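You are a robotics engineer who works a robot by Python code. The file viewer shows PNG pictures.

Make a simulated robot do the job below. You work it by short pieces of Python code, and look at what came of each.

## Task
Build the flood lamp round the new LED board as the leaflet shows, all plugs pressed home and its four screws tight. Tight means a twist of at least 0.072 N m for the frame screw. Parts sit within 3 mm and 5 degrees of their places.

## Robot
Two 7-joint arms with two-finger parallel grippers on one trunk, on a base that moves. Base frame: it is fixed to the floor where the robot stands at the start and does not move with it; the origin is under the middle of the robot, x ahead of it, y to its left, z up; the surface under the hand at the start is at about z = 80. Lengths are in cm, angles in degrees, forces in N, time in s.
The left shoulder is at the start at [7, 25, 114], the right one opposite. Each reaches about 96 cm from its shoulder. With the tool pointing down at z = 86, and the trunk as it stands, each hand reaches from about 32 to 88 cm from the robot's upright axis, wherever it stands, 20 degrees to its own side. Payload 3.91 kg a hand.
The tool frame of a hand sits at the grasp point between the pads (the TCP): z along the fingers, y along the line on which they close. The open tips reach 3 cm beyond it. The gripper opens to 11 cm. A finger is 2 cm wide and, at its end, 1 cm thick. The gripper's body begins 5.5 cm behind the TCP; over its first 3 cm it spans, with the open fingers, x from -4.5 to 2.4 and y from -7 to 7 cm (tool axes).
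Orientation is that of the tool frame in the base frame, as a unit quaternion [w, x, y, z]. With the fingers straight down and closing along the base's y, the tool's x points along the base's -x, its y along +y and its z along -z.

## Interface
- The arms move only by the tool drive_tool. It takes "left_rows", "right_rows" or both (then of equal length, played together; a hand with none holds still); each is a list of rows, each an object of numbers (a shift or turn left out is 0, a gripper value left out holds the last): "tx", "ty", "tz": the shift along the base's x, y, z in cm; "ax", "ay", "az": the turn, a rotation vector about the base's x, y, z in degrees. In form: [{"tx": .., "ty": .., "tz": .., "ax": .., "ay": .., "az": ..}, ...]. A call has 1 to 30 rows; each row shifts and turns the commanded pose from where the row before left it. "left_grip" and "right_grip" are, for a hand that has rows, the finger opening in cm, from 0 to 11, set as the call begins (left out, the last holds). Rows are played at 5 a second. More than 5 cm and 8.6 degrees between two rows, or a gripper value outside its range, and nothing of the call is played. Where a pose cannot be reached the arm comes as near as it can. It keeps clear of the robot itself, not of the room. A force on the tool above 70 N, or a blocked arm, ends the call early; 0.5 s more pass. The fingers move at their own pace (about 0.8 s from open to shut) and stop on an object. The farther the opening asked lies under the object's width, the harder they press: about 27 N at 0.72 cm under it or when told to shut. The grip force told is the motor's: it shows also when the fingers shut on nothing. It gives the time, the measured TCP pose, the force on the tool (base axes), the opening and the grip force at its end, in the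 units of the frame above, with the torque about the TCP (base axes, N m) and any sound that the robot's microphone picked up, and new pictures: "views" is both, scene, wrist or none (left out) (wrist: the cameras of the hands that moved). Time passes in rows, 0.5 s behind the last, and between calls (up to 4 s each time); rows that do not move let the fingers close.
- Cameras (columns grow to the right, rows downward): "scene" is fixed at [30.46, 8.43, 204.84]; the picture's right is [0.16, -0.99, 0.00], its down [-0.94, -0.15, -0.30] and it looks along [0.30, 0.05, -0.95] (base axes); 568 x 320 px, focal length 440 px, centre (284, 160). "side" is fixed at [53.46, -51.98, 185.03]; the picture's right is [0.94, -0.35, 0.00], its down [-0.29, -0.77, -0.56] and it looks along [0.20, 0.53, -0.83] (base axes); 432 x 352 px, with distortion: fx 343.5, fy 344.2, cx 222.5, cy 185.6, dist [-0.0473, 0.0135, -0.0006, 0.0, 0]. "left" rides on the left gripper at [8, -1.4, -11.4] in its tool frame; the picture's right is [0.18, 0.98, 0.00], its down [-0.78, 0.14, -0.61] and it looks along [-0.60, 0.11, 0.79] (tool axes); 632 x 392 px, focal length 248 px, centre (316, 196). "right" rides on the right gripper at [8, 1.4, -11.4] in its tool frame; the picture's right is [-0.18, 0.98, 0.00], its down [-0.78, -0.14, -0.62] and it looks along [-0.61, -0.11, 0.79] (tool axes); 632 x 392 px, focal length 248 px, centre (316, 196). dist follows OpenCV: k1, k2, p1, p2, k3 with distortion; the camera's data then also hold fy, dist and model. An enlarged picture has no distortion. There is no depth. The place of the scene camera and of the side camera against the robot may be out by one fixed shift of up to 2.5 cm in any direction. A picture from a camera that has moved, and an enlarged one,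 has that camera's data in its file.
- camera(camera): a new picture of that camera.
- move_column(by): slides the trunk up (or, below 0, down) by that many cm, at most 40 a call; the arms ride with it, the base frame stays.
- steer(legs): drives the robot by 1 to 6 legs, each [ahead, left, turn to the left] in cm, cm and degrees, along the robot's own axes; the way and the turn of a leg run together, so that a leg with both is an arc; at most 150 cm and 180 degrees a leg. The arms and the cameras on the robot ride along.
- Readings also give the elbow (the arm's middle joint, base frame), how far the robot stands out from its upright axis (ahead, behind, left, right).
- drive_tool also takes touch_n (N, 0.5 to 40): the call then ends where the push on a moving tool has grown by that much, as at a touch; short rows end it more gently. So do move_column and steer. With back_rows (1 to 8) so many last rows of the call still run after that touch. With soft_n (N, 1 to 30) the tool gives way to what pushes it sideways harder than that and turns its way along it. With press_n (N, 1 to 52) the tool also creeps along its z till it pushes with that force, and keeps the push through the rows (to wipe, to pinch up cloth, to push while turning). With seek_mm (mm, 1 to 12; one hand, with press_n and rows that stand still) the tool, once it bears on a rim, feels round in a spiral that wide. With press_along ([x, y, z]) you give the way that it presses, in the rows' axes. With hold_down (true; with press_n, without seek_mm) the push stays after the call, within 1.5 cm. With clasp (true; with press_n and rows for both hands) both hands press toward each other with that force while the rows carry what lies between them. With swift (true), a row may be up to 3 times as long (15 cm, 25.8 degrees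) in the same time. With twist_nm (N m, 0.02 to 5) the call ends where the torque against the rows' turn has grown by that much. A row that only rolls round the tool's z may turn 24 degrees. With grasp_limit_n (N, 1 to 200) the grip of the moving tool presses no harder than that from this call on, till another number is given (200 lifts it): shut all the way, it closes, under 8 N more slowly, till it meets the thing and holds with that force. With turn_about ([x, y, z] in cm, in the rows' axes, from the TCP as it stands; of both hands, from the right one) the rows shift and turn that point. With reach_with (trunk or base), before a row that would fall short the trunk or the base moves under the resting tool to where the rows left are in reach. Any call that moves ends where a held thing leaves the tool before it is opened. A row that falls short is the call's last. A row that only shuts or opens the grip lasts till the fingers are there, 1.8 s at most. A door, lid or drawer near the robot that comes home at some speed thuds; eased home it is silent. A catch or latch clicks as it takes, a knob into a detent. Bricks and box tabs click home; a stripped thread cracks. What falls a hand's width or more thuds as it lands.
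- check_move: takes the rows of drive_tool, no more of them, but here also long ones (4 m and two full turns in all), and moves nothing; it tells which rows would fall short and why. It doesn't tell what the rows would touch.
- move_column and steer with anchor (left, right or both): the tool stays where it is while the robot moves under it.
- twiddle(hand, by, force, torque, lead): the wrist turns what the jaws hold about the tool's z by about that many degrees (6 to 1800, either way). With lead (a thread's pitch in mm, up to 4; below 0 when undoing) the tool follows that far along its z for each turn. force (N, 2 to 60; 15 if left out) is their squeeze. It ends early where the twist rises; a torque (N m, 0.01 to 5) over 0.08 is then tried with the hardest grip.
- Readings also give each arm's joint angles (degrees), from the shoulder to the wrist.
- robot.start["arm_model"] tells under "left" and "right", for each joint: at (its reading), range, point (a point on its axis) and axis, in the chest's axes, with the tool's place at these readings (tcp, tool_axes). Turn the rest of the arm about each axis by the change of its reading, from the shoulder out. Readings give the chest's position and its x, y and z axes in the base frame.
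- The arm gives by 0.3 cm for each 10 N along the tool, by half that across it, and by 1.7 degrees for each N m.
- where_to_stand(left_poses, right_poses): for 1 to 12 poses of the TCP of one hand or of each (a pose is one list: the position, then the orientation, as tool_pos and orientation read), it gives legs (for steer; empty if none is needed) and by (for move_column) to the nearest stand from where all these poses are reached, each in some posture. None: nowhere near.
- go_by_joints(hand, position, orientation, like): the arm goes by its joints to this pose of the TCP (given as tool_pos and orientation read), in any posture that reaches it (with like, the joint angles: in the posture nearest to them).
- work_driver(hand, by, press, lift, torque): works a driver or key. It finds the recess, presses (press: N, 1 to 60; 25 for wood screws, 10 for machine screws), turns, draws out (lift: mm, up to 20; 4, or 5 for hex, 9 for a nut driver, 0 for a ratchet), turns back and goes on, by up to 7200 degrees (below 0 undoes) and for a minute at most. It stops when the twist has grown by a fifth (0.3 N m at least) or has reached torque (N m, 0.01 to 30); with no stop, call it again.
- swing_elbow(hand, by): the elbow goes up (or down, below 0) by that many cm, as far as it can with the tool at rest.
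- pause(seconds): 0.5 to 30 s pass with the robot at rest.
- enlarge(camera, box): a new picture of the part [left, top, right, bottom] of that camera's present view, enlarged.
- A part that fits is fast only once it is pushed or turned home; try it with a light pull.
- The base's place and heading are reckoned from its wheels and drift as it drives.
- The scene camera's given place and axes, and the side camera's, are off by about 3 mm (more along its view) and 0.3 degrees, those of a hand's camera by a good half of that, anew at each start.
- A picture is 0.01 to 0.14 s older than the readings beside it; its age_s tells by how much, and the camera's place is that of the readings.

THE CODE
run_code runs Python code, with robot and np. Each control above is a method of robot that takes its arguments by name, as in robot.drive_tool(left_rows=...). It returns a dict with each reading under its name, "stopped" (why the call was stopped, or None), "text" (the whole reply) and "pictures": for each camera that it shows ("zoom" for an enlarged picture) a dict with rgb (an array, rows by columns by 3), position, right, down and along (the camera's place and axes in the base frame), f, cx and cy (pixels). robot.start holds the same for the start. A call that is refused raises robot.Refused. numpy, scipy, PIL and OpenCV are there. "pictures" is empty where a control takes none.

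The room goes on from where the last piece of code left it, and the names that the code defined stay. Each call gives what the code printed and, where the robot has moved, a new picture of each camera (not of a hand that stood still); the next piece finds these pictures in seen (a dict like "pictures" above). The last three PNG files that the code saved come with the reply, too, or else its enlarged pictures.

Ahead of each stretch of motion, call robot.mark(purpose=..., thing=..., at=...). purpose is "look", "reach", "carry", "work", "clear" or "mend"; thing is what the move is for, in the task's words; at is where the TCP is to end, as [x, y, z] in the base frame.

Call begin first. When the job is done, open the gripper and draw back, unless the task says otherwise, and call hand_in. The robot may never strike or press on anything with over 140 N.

Request:
begin()

```text
The code runs in /workdir/runs/start0.
clock: 0.0
left_tool_pos: [41.74, 35.7, 116.8]
left_orientation: [0.001, -0.001, 1.0, 0.0]
left_wrist_force: [0.3, 1.1, -0.1]
left_moment: [0.02, -0.02, -0.01]
left_grip_width: 10.97
left_grasp_force: 0.1
left_joint angles: [-6.2, 124.6, 25.3, 119.9, 127.9, -86.3, 38.5]
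left_elbow: [11.17, 57.4, 137.15]
right_tool_pos: [48.4, -12.37, 114.47]
right_orientation: [-0.001, 0.0, 1.0, 0.0]
right_wrist_force: [0.9, 0.7, 0.0]
right_moment: [0.01, 0.0, 0.01]
right_grip_width: 10.99
right_grasp_force: 0.1
right_joint angles: [97.0, 33.7, -67.0, 110.4, -74.3, 112.7, -99.0]
right_elbow: [40.88, -45.57, 118.84]
trunk travel left (down, up): [-57.5, 36.5]
robot x, y, heading: [-0.22, 0.04, -0.2]
stands out: [53.0, 29.0, 66.3, 53.5]
chest position: [0.47, 0.11, 114.0]
chest axes: [[1.0, 0.0, -0.0031], [0.0, 1.0, -0.0008], [0.0031, 0.0008, 1.0]]
at 0 s; pictures: scene, right, left, side
```

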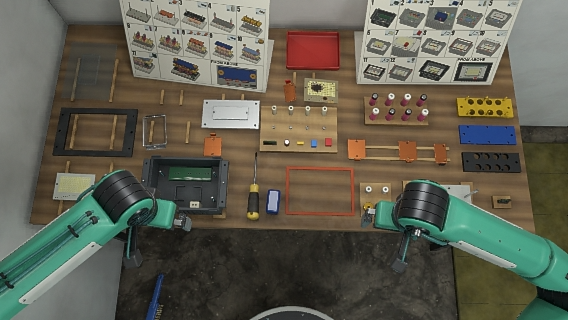

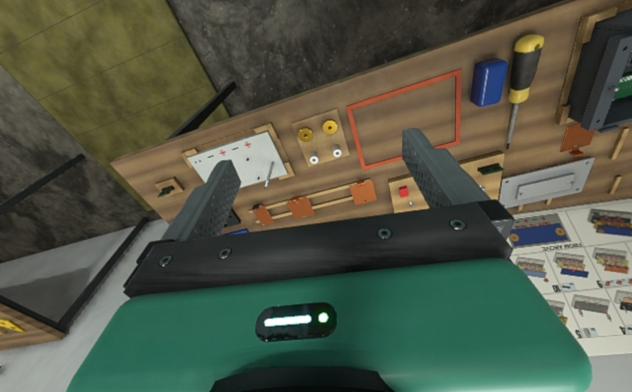

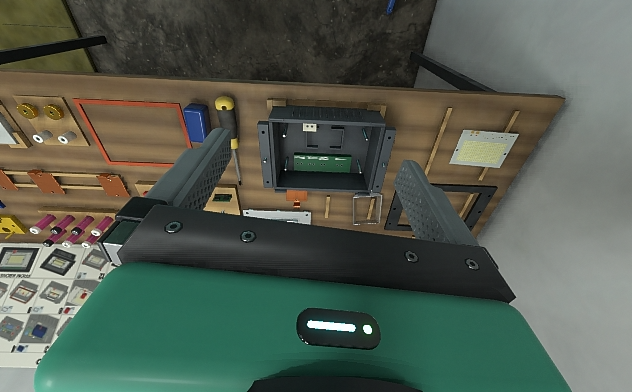

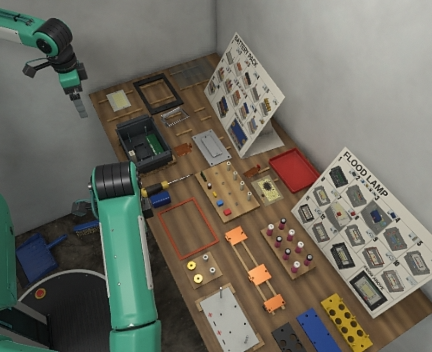

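```python
from PIL import Image
import os
def sv(p,name,scale=1):
    im=Image.fromarray(np.asarray(p['rgb']).astype('uint8'))
    if scale!=1: im=im.resize((int(im.width*scale),int(im.height*scale)),Image.LANCZOS)
    im.save(name)
def Z(cam,box,name=None):
    r=robot.enlarge(camera=cam,box=box)
    p=r['pictures']['zoom']
    if name: sv(p,name)
    return p
p=Z('side',[290,140,432,325],'a.png'); print(p['rgb'].shape, {k:v for k,v in p.items() if k!='rgb'})
p=Z('scene',[350,0,530,95],'b.png'); print(p['rgb'].shape)
print(robot.start.keys())
print(robot.start['arm_model'])
```

```text
(349, 432, 3) {'position': array([ 53.46, -51.98, 185.03]), 'right': array([ 0.9369, -0.3496,  0.    ]), 'down': array([-0.2887, -0.7737, -0.564 ]), 'along': array([ 0.1971,  0.5284, -0.8258]), 'f': 636.2, 'cx': -6.3, 'cy': 85.4, 'age_s': 0.053}
(320, 568, 3)
dict_keys(['stopped', 'text', 'clock', 'left_tool_pos', 'left_orientation', 'left_wrist_force', 'left_moment', 'left_grip_width', 'left_grasp_force', 'left_joint angles', 'left_elbow', 'right_tool_pos', 'right_orientation', 'right_wrist_force', 'right_moment', 'right_grip_width', 'right_grasp_force', 'right_joint angles', 'right_elbow', 'trunk travel left (down, up)', 'robot x, y, heading', 'stands out', 'chest position', 'chest axes', 'pictures', 'arm_model'])
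{'left': {'at': [-6.22, 124.59, 25.26, 119.88, 127.9, -86.28, 38.47], 'range': [[-66.0, 170.0], [-23.0, 147.0], [-147.0, 147.0], [2.0, 144.0], [-164.0, 164.0], [-115.0, 115.0], [-172.0, 172.0]], 'point': [[6.64, 17.35, 0.07], [6.64, 24.91, 0.07], [7.36, 34.79, 6.85], [10.91, 57.34, 23.19], [21.2, 51.18, 23.7], [40.88, 35.58, 22.15], [40.91, 35.59, 16.65]], 'axis': [[0.0, -1.0, -0.0008], [0.9944, 0.0001, -0.1052], [-0.0597, -0.8228, -0.5652], [0.3461, 0.514, -0.7849], [-0.7821, 0.6201, 0.0612], [-0.6215, -0.7834, -0.0044], [-0.0056, -0.0012, 1.0]], 'slides': [False, False, False, False, False, False, False], 'tcp': [40.99, 35.6, 3.16], 'tool_axes': [[-1.0, -0.0008, -0.0056], [-0.0008, 1.0, 0.0012], [0.0056, 0.0012, -1.0]]}, 'right': {'at': [96.99, 33.7, -67.03, 110.36, -74.33, 112.7, -98.99], 'range': [[-66.0, 170.0], [-23.0, 147.0], [-147.0, 147.0], [2.0, 144.0], [-164.0, 164.0], [-115.0, 115.0], [-172.0, 172.0]], 'point': [[6.64, -17.53, 0.04], [6.64, -25.09, 0.04], [16.55, -31.75, 1.28], [40.58, -45.75, 5.07], [44.13, -35.48, 10.17], [47.71, -12.56, 19.91], [47.74, -12.55, 14.41]], 'axis': [[0.0, -1.0, -0.0008], [0.1247, 0.0007, -0.9922], [0.8254, -0.555, 0.1034], [-0.3297, -0.3253, 0.8863], [0.1424, 0.9109, 0.3873], [-0.9877, 0.1566, -0.0051], [0.0053, 0.0007, -1.0]], 'slides': [False, False, False, False, False, False, False], 'tcp': [47.81, -12.55, 0.91], 'tool_axes': [[-1.0, 0.0004, -0.0053], [0.0004, 1.0, 0.0007], [0.0053, 0.0007, -1.0]]}}
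at 0 s; pictures: a.png, b.png
```

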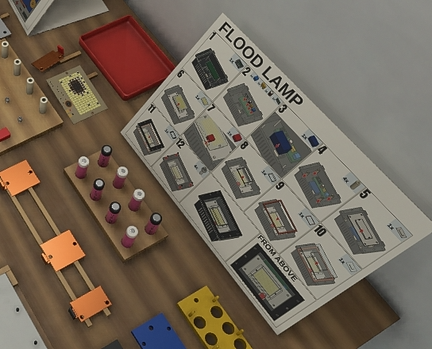

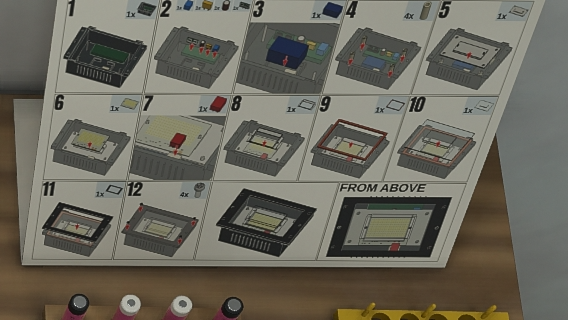

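```python
def ZZ(cam,box,name,scale=2):
    p=Z(cam,box); sv(p,name,scale); return p
p=ZZ('scene',[365,0,455,32],'a.png'); print(p['rgb'].shape,p['f'])
p=ZZ('scene',[435,0,525,32],'b.png')
p=ZZ('scene',[360,28,450,60],'c.png')
```

```text
(320, 568, 3) 2774.3
at 0 s; pictures: a.png, b.png, c.png
```

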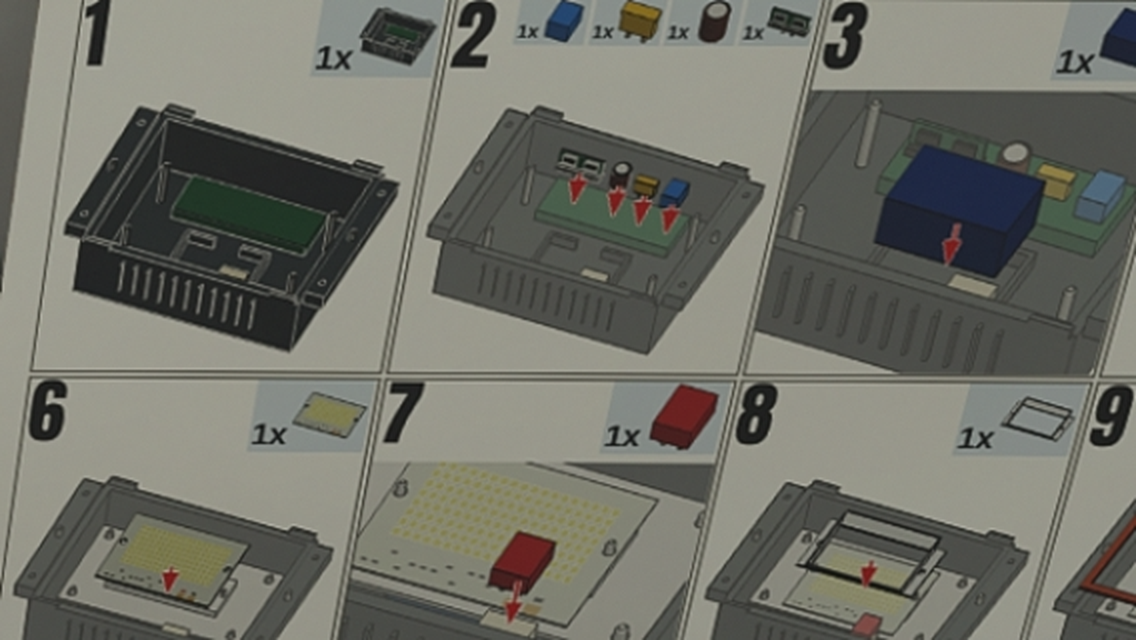

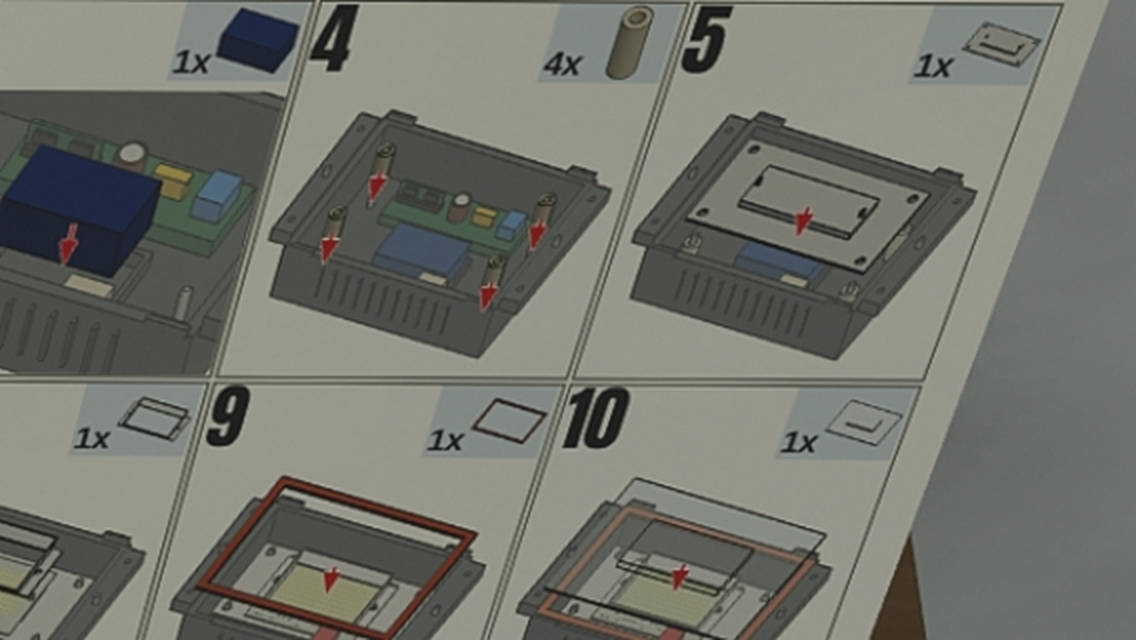

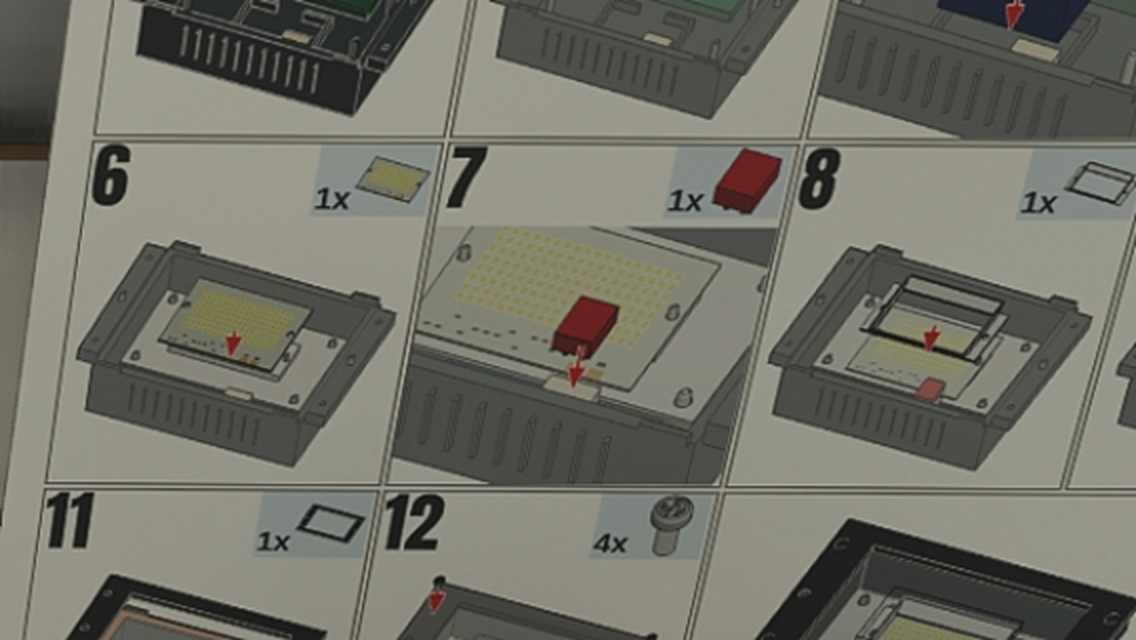

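```python
p=ZZ('scene',[355,45,445,90],'a.png')
p=ZZ('scene',[420,35,510,90],'b.png')
p=ZZ('scene',[135,150,240,220],'c.png')
```

```text
at 0 s; pictures: a.png, b.png, c.png
```

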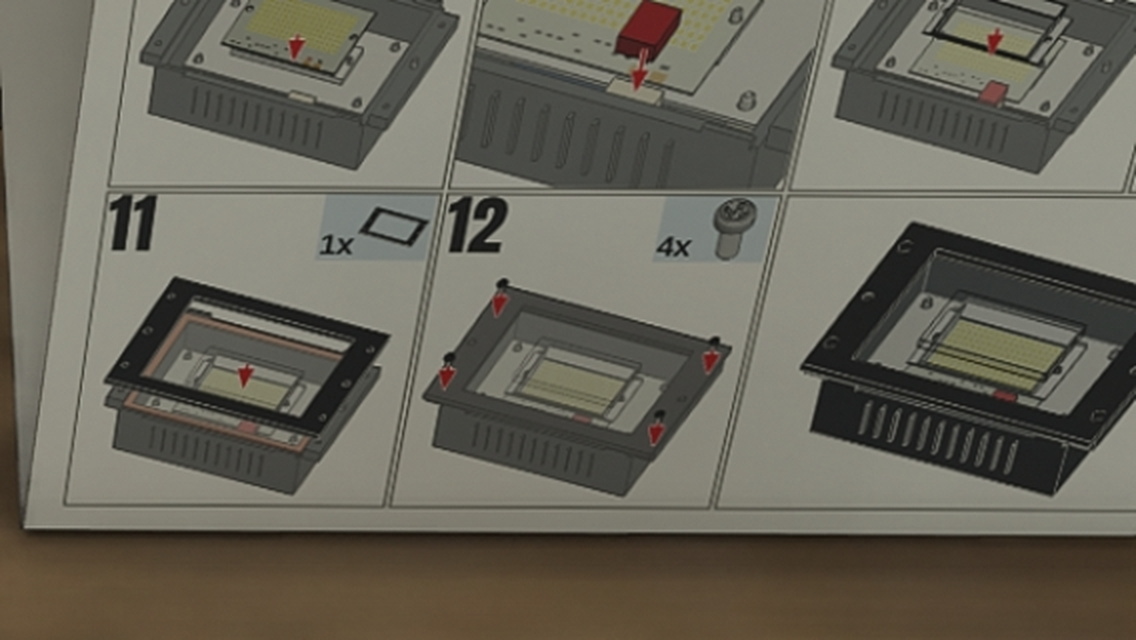

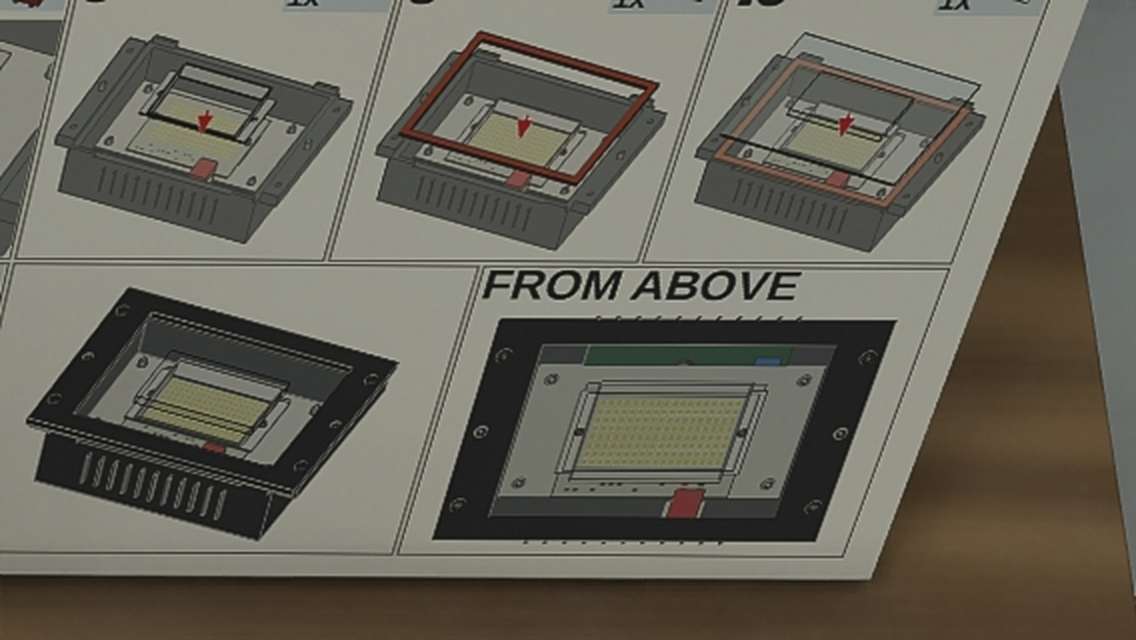

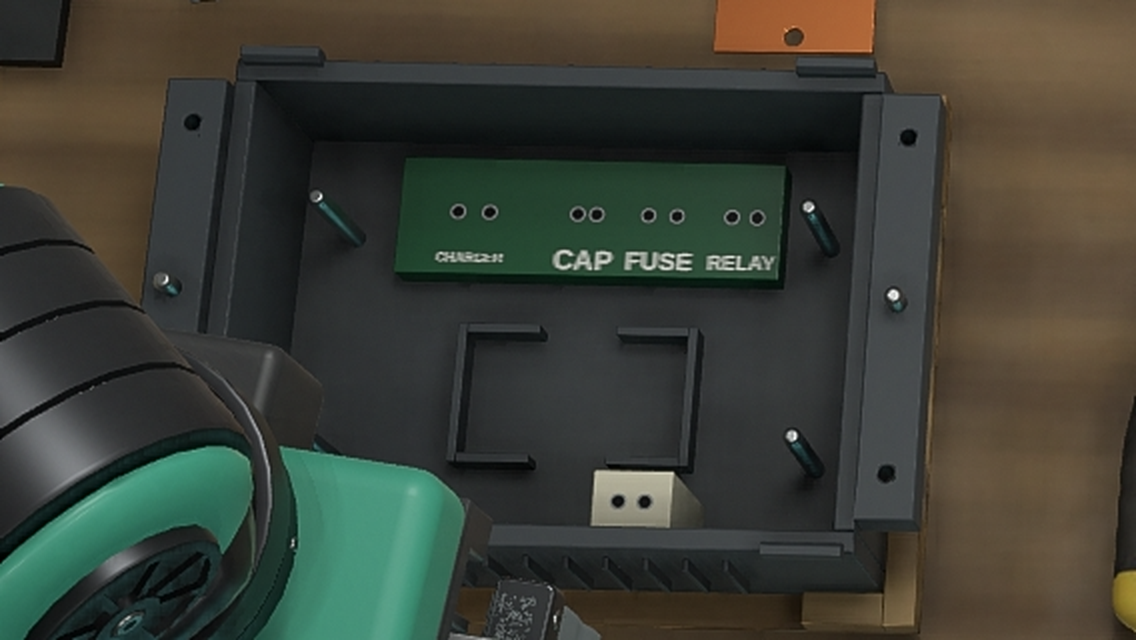

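```python
p=ZZ('scene',[250,98,345,158],'a.png')
p=ZZ('scene',[135,85,270,160],'b.png')
p=ZZ('scene',[35,35,185,215],'c.png')
```

```text
at 0 s; pictures: a.png, b.png, c.png
```

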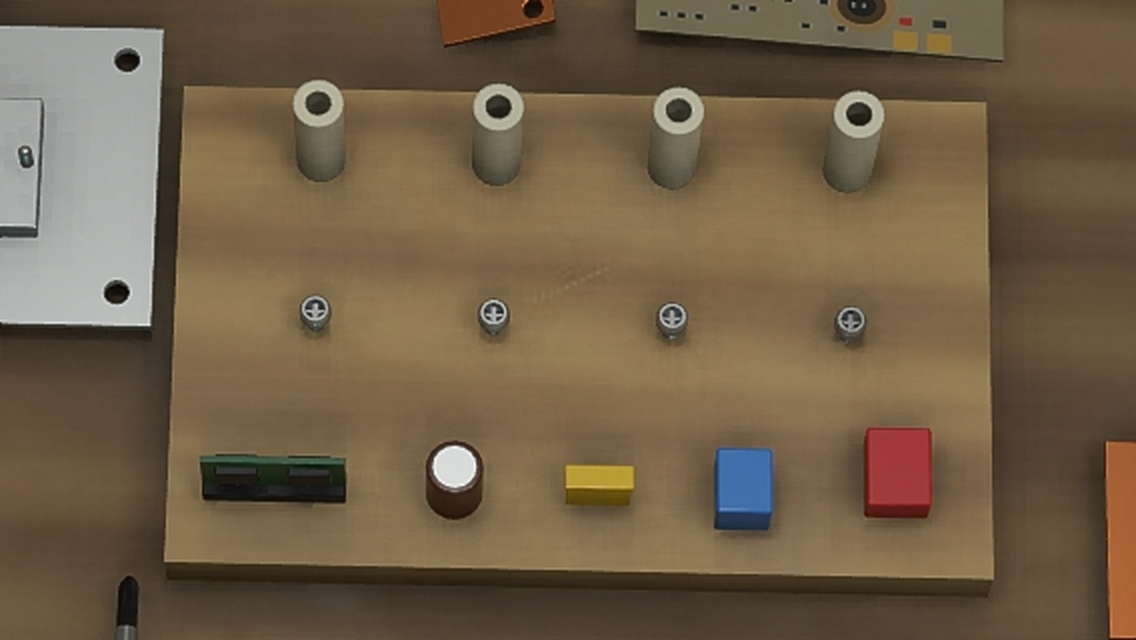

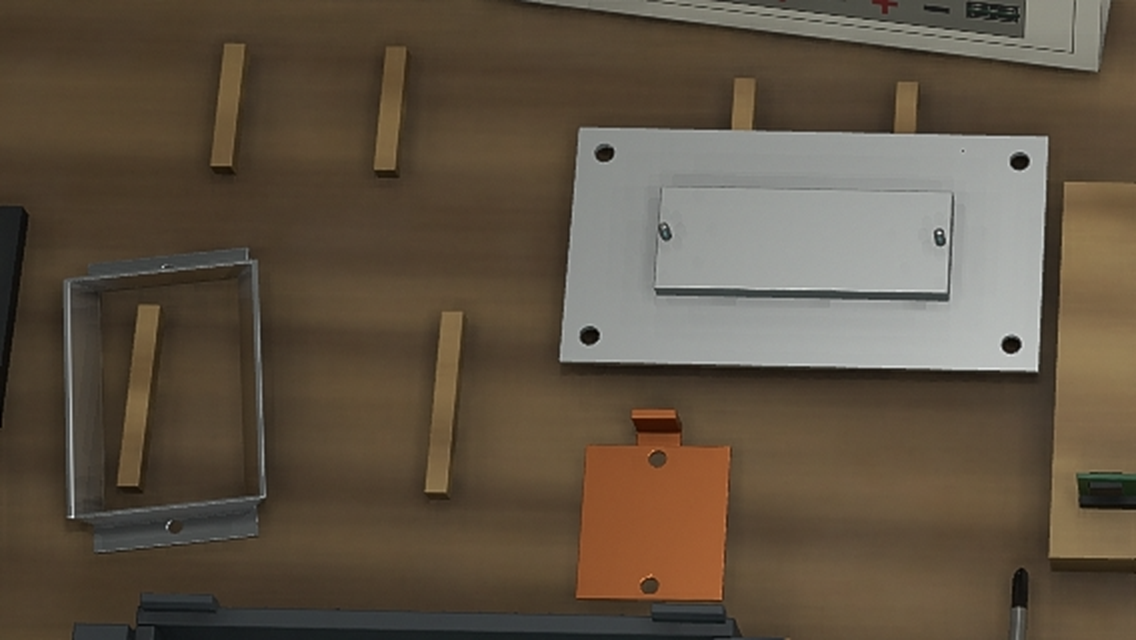

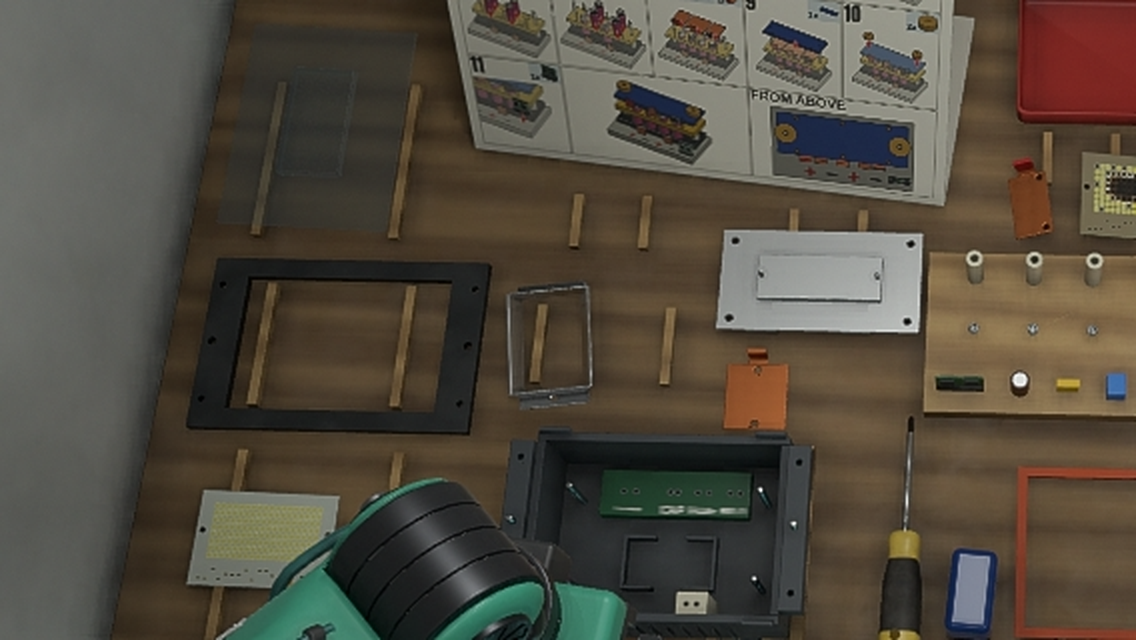

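```python
p=ZZ('scene',[235,150,365,225],'a.png')
p=ZZ('scene',[275,25,355,110],'b.png')
p=ZZ('scene',[40,150,135,215],'c.png')
```

```text
at 0 s; pictures: a.png, b.png, c.png
```

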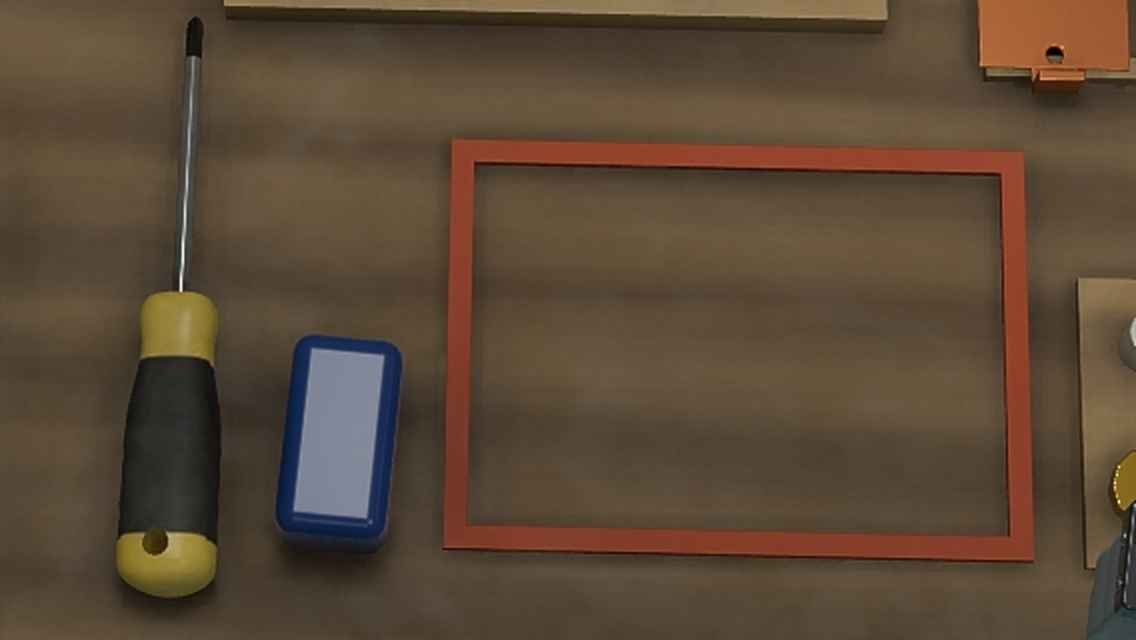

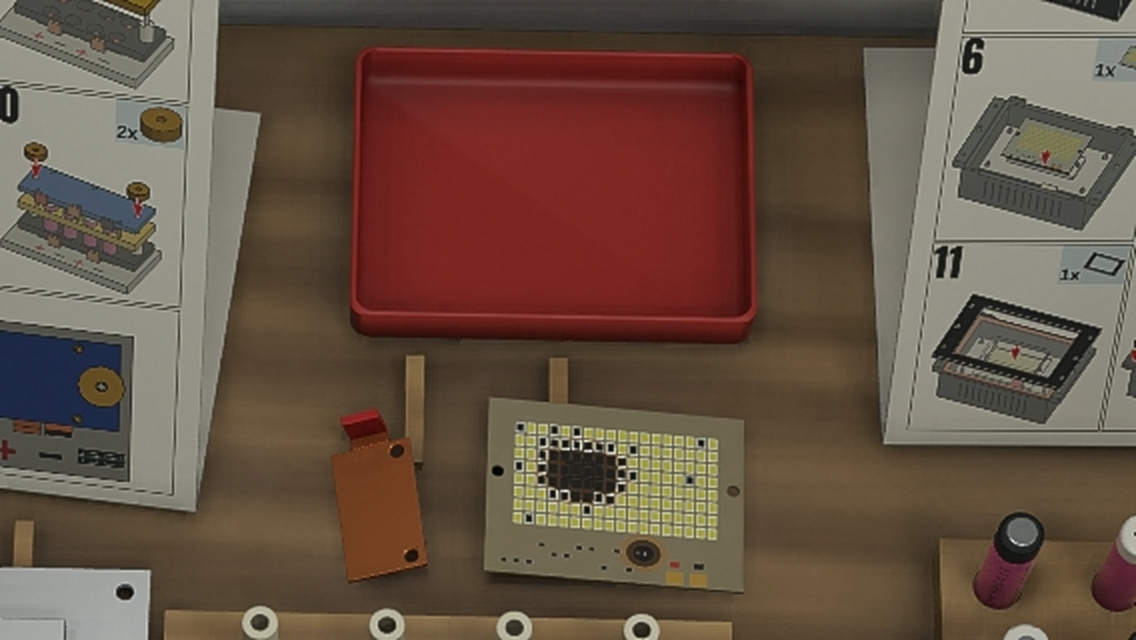

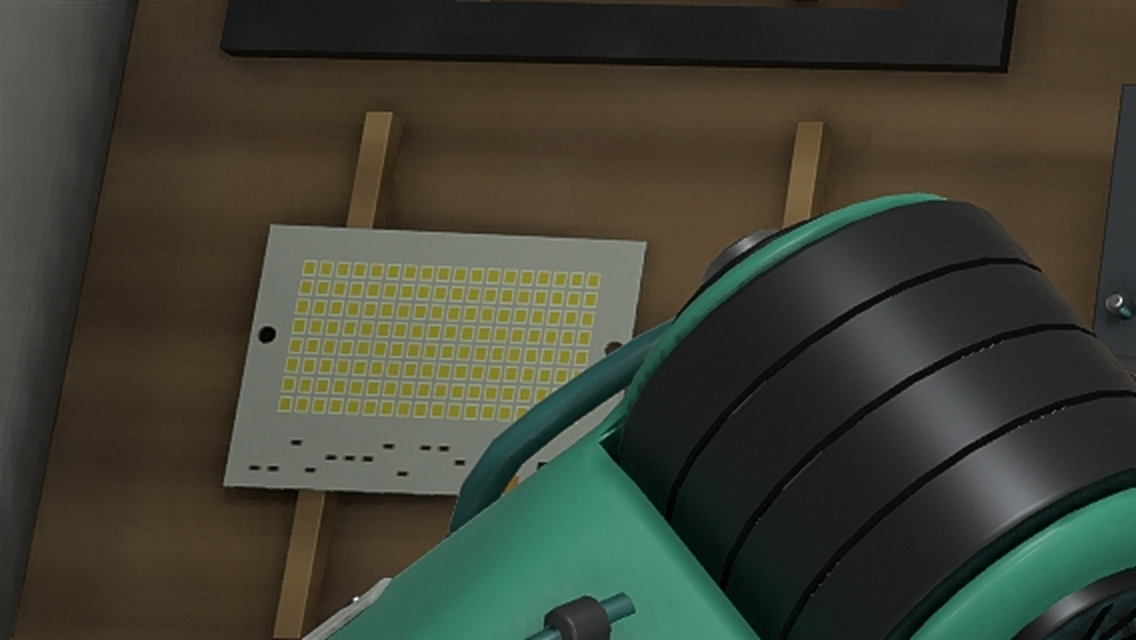

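```python
p=ZZ('side',[95,55,225,160],'a.png',2.5)
p=ZZ('side',[110,105,185,180],'b.png',2.5)
p=ZZ('side',[190,150,270,230],'c.png',2.5)
```

```text
at 0 s; pictures: a.png, b.png, c.png
```

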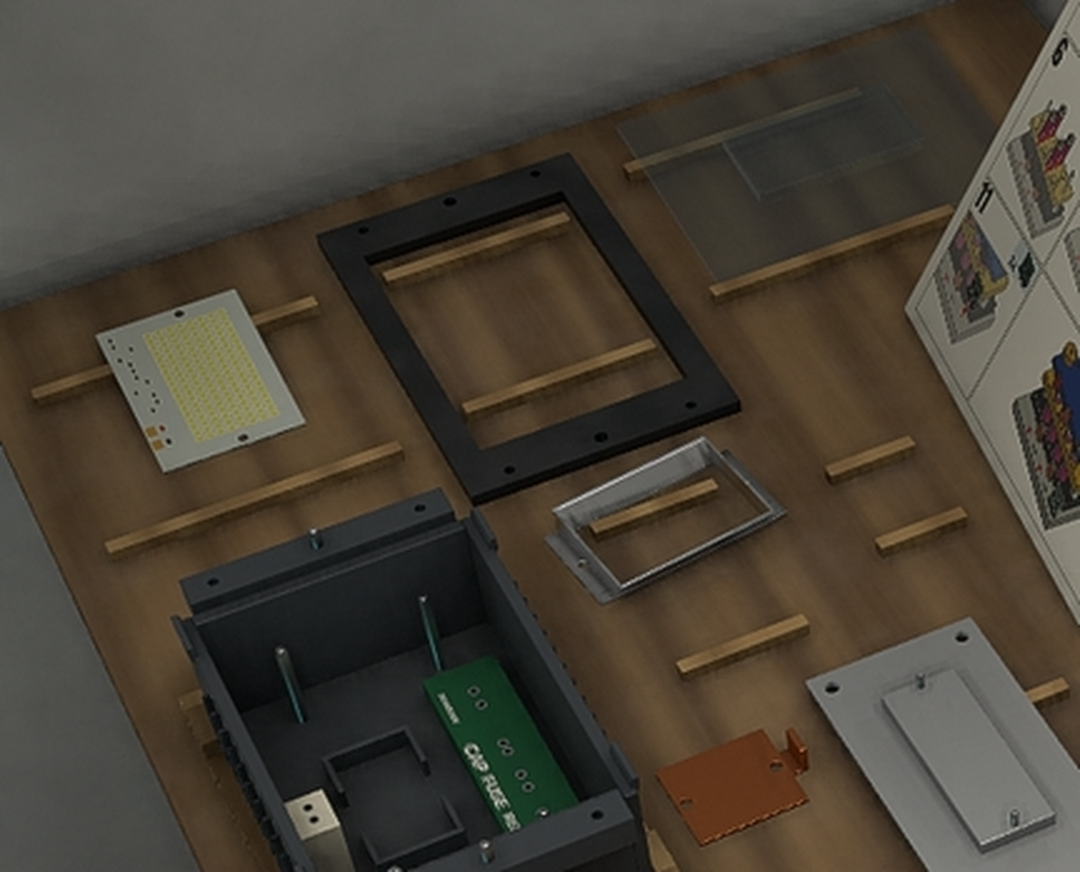

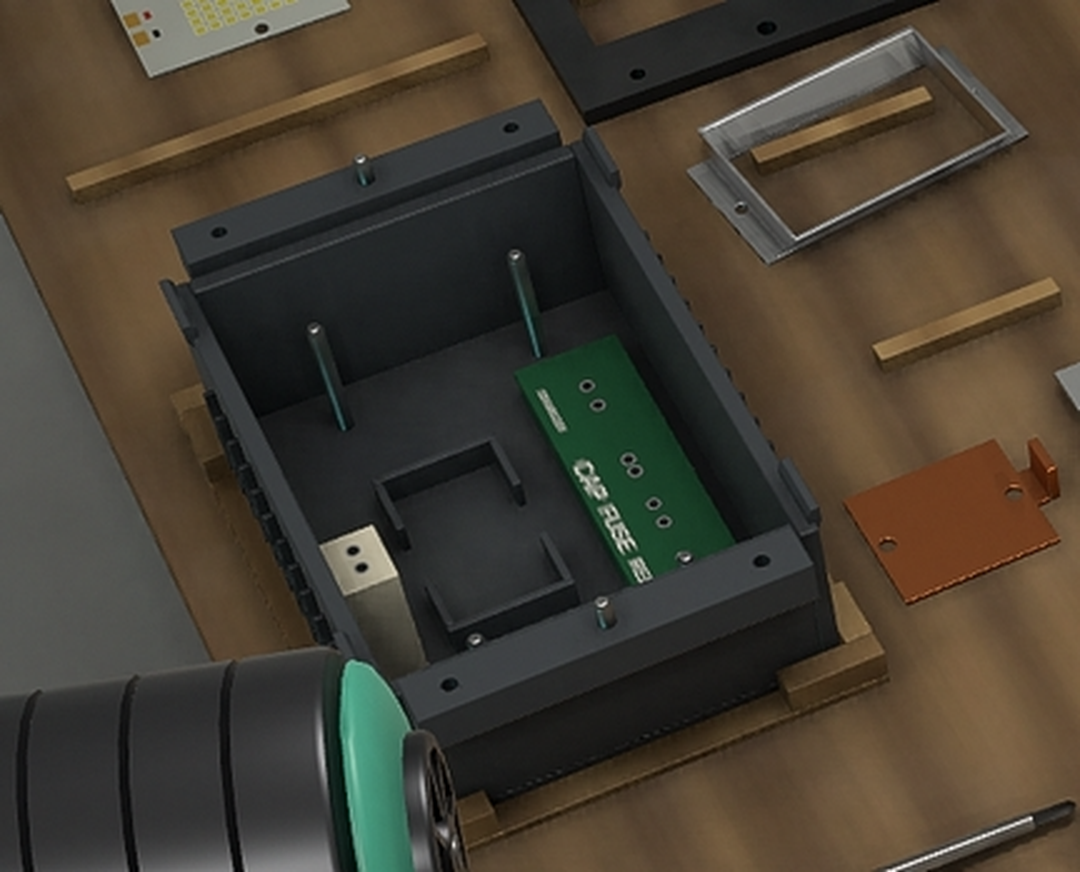

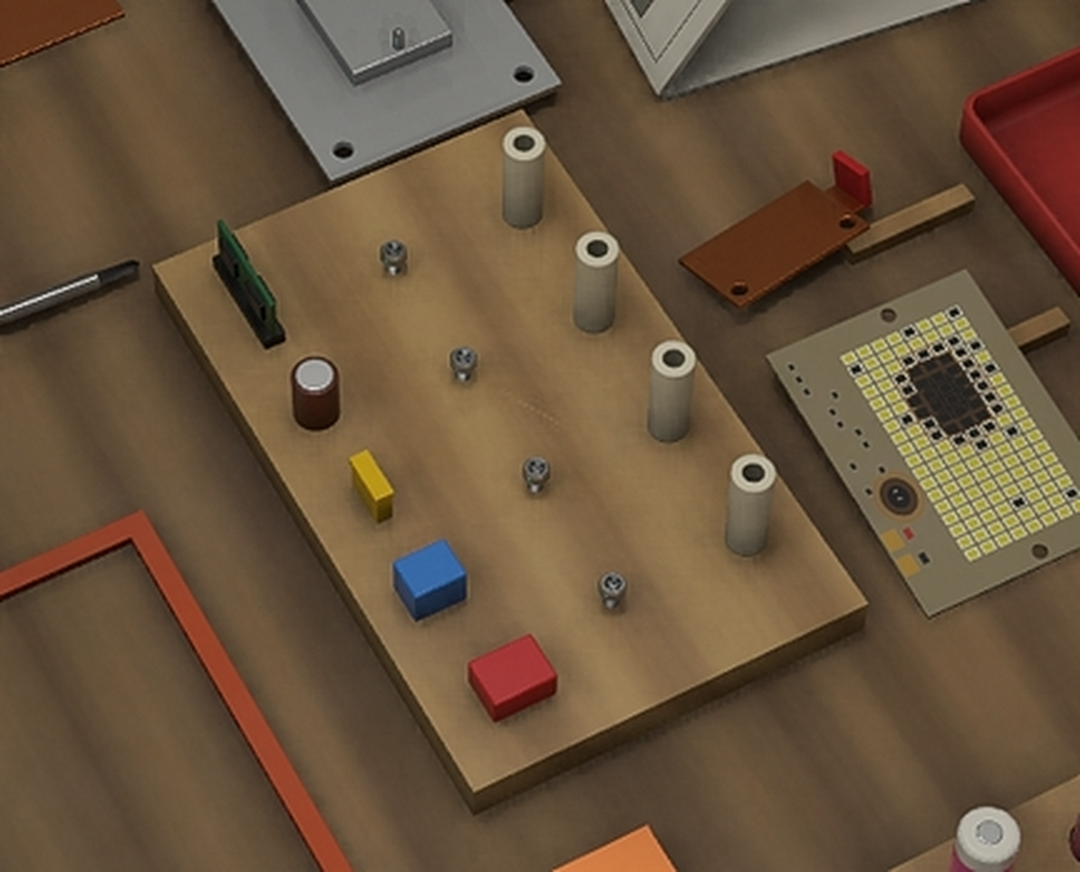

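```python
p=ZZ('left',[250,95,410,205],'a.png',2)
p=ZZ('left',[410,95,540,205],'b.png',2)
p=ZZ('right',[450,20,570,160],'c.png',2)
```

```text
at 0 s; pictures: a.png, b.png, c.png
```

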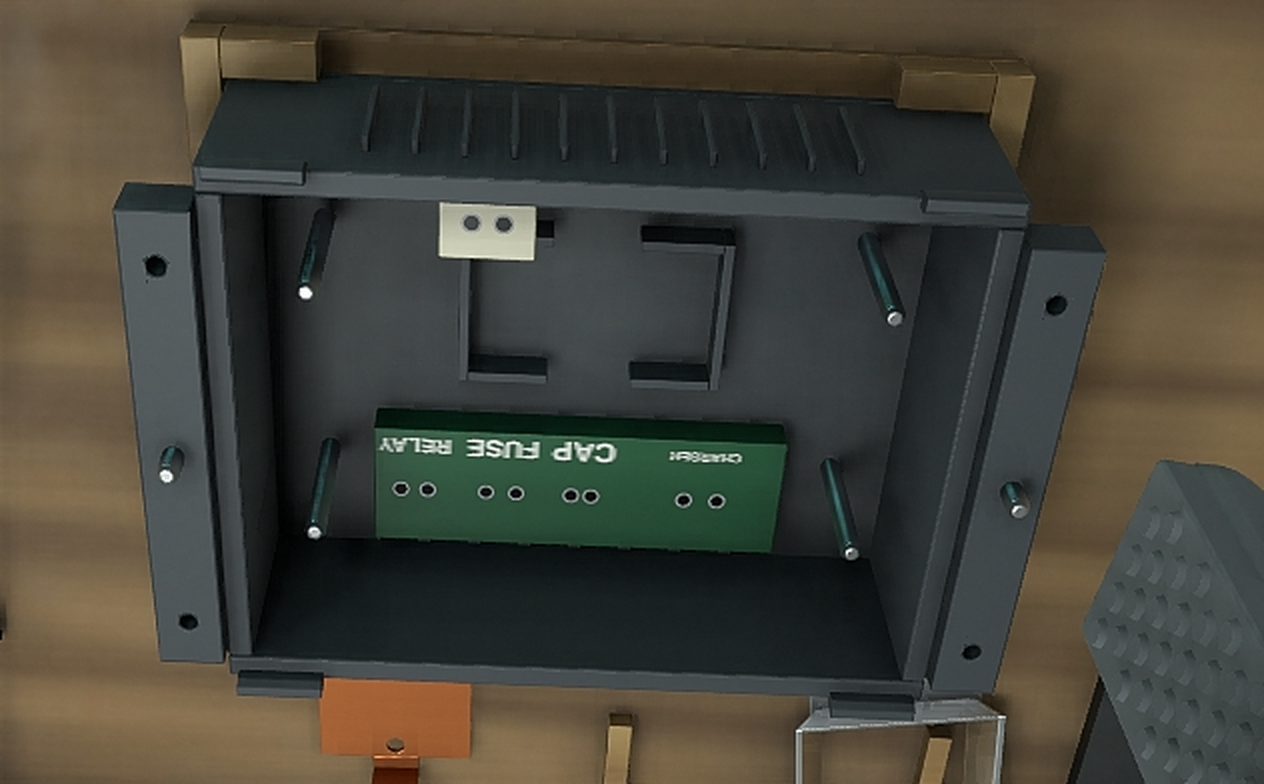

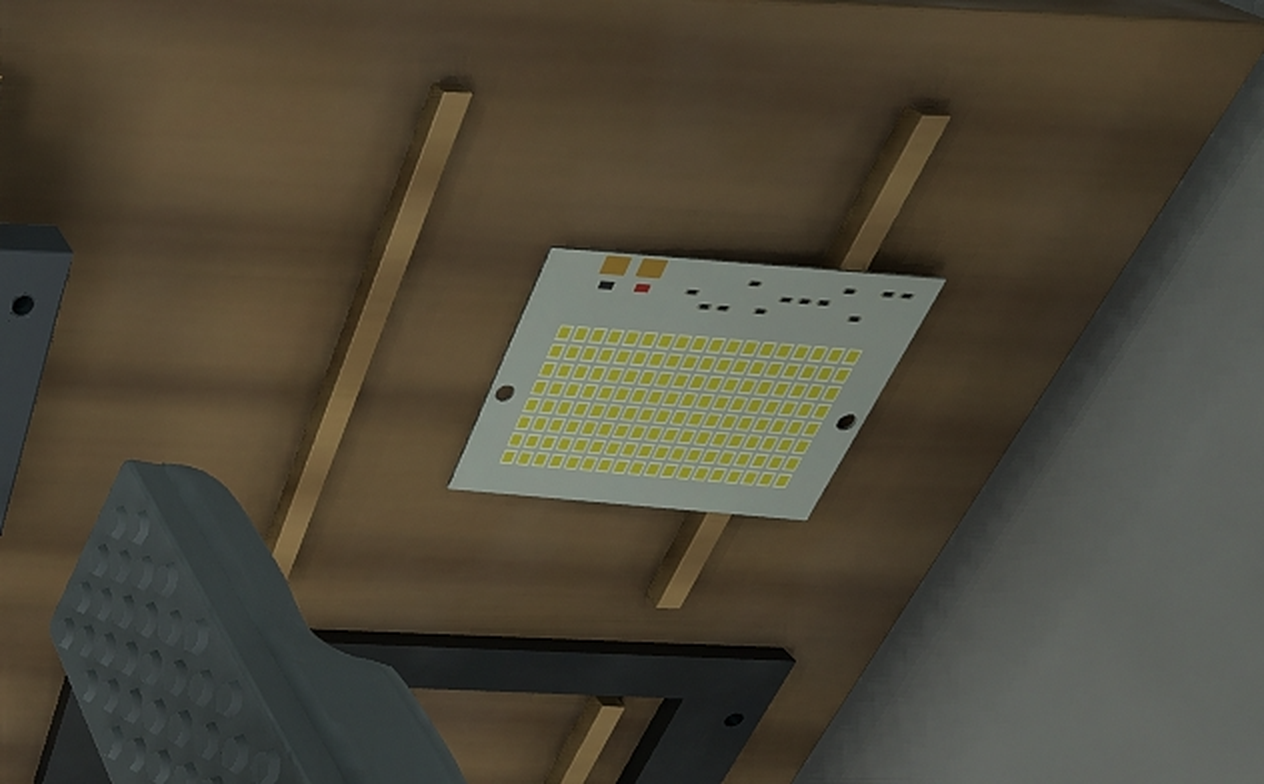

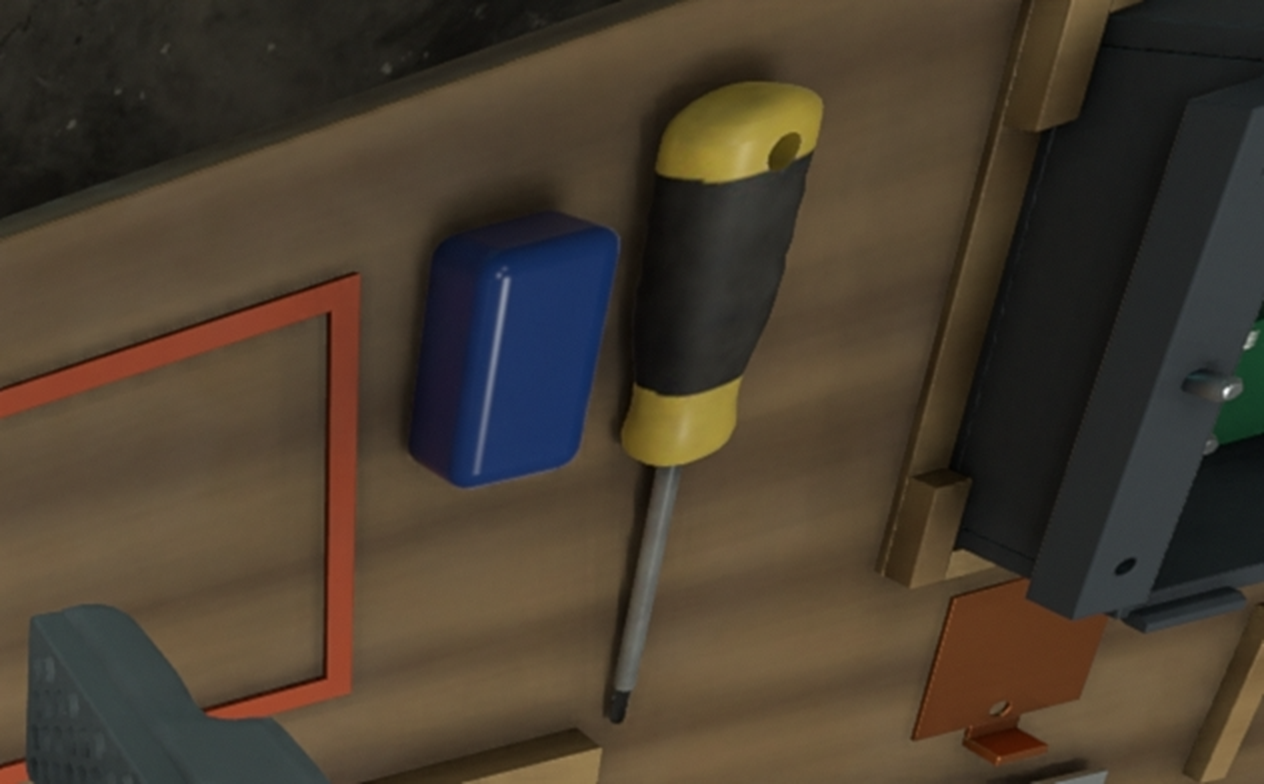

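```python
import cv2, pickle
from scipy.spatial.transform import Rotation as Rot
from scipy.optimize import least_squares
np.set_printoptions(precision=3,suppress=True,linewidth=150)
for k,p in robot.start['pictures'].items(): print(k,{a:b for a,b in p.items() if a!='rgb'})
r=robot.enlarge(camera='left',box=[250,95,355,160]); print(r.keys()); print(r['text']); p=r['pictures']['zoom']; print({a:b for a,b in p.items() if a!='rgb'})
r=robot.camera(camera='left'); print(r.keys()); print(r['text'])
print(robot.start['left_tool_pos'],robot.start['left_orientation'])
print([m for m in dir(robot) if not m.startswith('_')])
```

```text
scene {'position': array([ 30.46,   8.43, 204.84]), 'right': array([ 0.157, -0.988,  0.   ]), 'down': array([-0.942, -0.149, -0.299]), 'along': array([ 0.296,  0.047, -0.954]), 'f': 439.6, 'cx': 284.0, 'cy': 160.0, 'age_s': 0.03}
right {'position': array([ 40.52, -10.96, 125.81]), 'right': array([ 0.178,  0.984, -0.001]), 'down': array([ 0.776, -0.14 ,  0.615]), 'along': array([ 0.605, -0.11 , -0.789]), 'f': 248.3, 'cx': 316.0, 'cy': 196.0, 'age_s': 0.037}
left {'position': array([ 33.71,  34.3 , 128.11]), 'right': array([-0.178,  0.984, -0.001]), 'down': array([0.776, 0.14 , 0.615]), 'along': array([ 0.606,  0.109, -0.788]), 'f': 248.3, 'cx': 316.0, 'cy': 196.0, 'age_s': 0.041}
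side {'position': array([ 53.46, -51.98, 185.03]), 'right': array([ 0.937, -0.35 ,  0.   ]), 'down': array([-0.289, -0.774, -0.564]), 'along': array([ 0.197,  0.528, -0.826]), 'f': 343.5, 'cx': 222.5, 'cy': 185.6, 'fy': 344.2, 'dist': array([-0.047,  0.013, -0.001,  0.   ,  0.   ]), 'model': 'radial', 'age_s': 0.053}
dict_keys(['stopped', 'text', '6.02 times; it has an f, cx and cy of its own', 'pictures'])
6.02 times; it has an f, cx and cy of its own
{'position': array([ 33.71,  34.3 , 128.11]), 'right': array([-0.178,  0.984, -0.001]), 'down': array([0.776, 0.14 , 0.615]), 'along': array([ 0.606,  0.109, -0.788]), 'f': 1494.7, 'cx': 397.3, 'cy': 608.3, 'age_s': 0.041}
dict_keys(['stopped', 'text', 'taken', 'pictures'])
taken
[41.74, 35.7, 116.8] [0.001, -0.001, 1.0, 0.0]
['Refused', 'start']
at 0 s; pictures: 022_zoom.png
```

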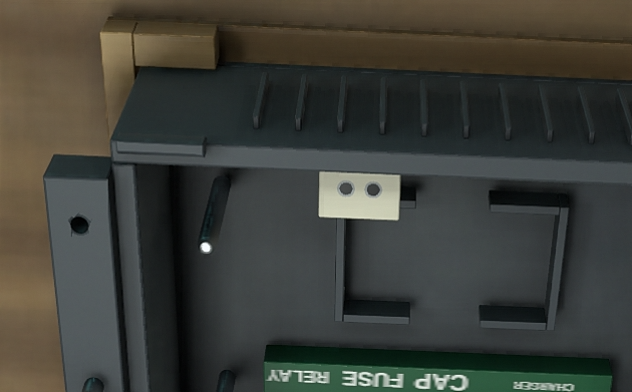

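```python
V={}
ST=dict(robot.start)   # last full readings
def q2R(q): return Rot.from_quat([q[1],q[2],q[3],q[0]]).as_matrix()
def R2q(R):
    x,y,z,w=Rot.from_matrix(R).as_quat(); return [w,x,y,z]
SIZE={'scene':(568,320),'side':(432,352),'left':(632,392),'right':(632,392)}
CORR={c:np.zeros(6) for c in SIZE}  # camera-frame corrections: shift(3, cam axes), rotvec(3)
def camRT(p,corr=None):
    R=np.array([p['right'],p['down'],p['along']],float).T
    U,_,Wt=np.linalg.svd(R); R=U@Wt
    t=np.array(p['position'],float)
    c=CORR[p['cam']] if corr is None else corr
    t=t+R@c[:3]; R=R@Rot.from_rotvec(c[3:6]).as_matrix()
    if 'adj' in p and corr is None:
        a=p['adj']; t=t+a[:3]; R=Rot.from_rotvec(a[3:6]).as_matrix()@R
    return R,t
def proj(p,P,corr=None):
    R,t=camRT(p,corr); X=(np.asarray(P,float)-t)@R
    return np.stack([p['f']*X[...,0]/X[...,2]+p['cx'],p['f']*X[...,1]/X[...,2]+p['cy']],-1)
def ray(p,uv):
    R,t=camRT(p); d=R@np.array([(uv[0]-p['cx'])/p['f'],(uv[1]-p['cy'])/p['f'],1.]); return t,d/np.linalg.norm(d)
def onz(p,uv,z):
    t,d=ray(p,uv); return t+d*(z-t[2])/d[2]
def tri(obs):
    A=np.zeros((3,3));b=np.zeros(3);rs=[]
    for n,uv in obs:
        t,d=ray(V[n],uv); M=np.eye(3)-np.outer(d,d); A+=M;b+=M@t; rs.append((t,M))
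    P=np.linalg.solve(A,b); return P,np.array([np.linalg.norm(M@(P-t)) for t,M in rs])
def keep(name,cam,p):
    p=dict(p); p['cam']=cam; p['rgb']=np.asarray(p['rgb']).astype('uint8')
    if cam in('left','right'):
        p['tp']=np.array(ST[cam+'_tool_pos']); p['tR']=q2R(ST[cam+'_orientation'])
    V[name]=p; return p
def full(cam,name=None):
    return keep(name or cam,cam,robot.camera(camera=cam)['pictures'][cam])
def zoom(name,cam,c,mag=6):
    W,H=SIZE[cam]; w,h=W/mag/2,H/mag/2
    cx=min(max(c[0],w),W-w); cy=min(max(c[1],h),H-h)
    return keep(name,cam,robot.enlarge(camera=cam,box=[float(cx-w),float(cy-h),float(cx+w),float(cy+h)])['pictures']['zoom'])
def zoomP(name,cam,P,mag=6):
    f=full(cam); return zoom(name,cam,proj(f,P),mag)
def show(name,fn,scale=2,pts=None,lines=None,gamma=1.0,grid=False):
    p=V[name]; im=p['rgb']
    if gamma!=1: im=(255*(im/255.)**gamma).astype('uint8')
    im=cv2.resize(im,None,fx=scale,fy=scale,interpolation=cv2.INTER_CUBIC)
    if pts is not None:
        for uv in proj(p,np.array(pts,float)):
            cv2.drawMarker(im,(int(uv[0]*scale),int(uv[1]*scale)),(255,0,255),cv2.MARKER_CROSS,9,1)
    if lines is not None:
        for L in lines:
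            uv=proj(p,np.array(L,float))*scale-0.5
            cv2.polylines(im,[(uv*16).astype(np.int32)],False,(0,255,255),1,cv2.LINE_AA,4)
    Image.fromarray(im).save(fn)
for c in SIZE: full(c,c+'0')
zoom('hS','scene',(185,185),6); zoom('hD','side',(146,142),6); zoom('hL','left',(327,155),4.5); 
show('hS','a.png',gamma=.7);show('hD','b.png',gamma=.7);show('hL','c.png',gamma=.7)
```

```text
at 0 s; pictures: a.png, b.png, c.png
```

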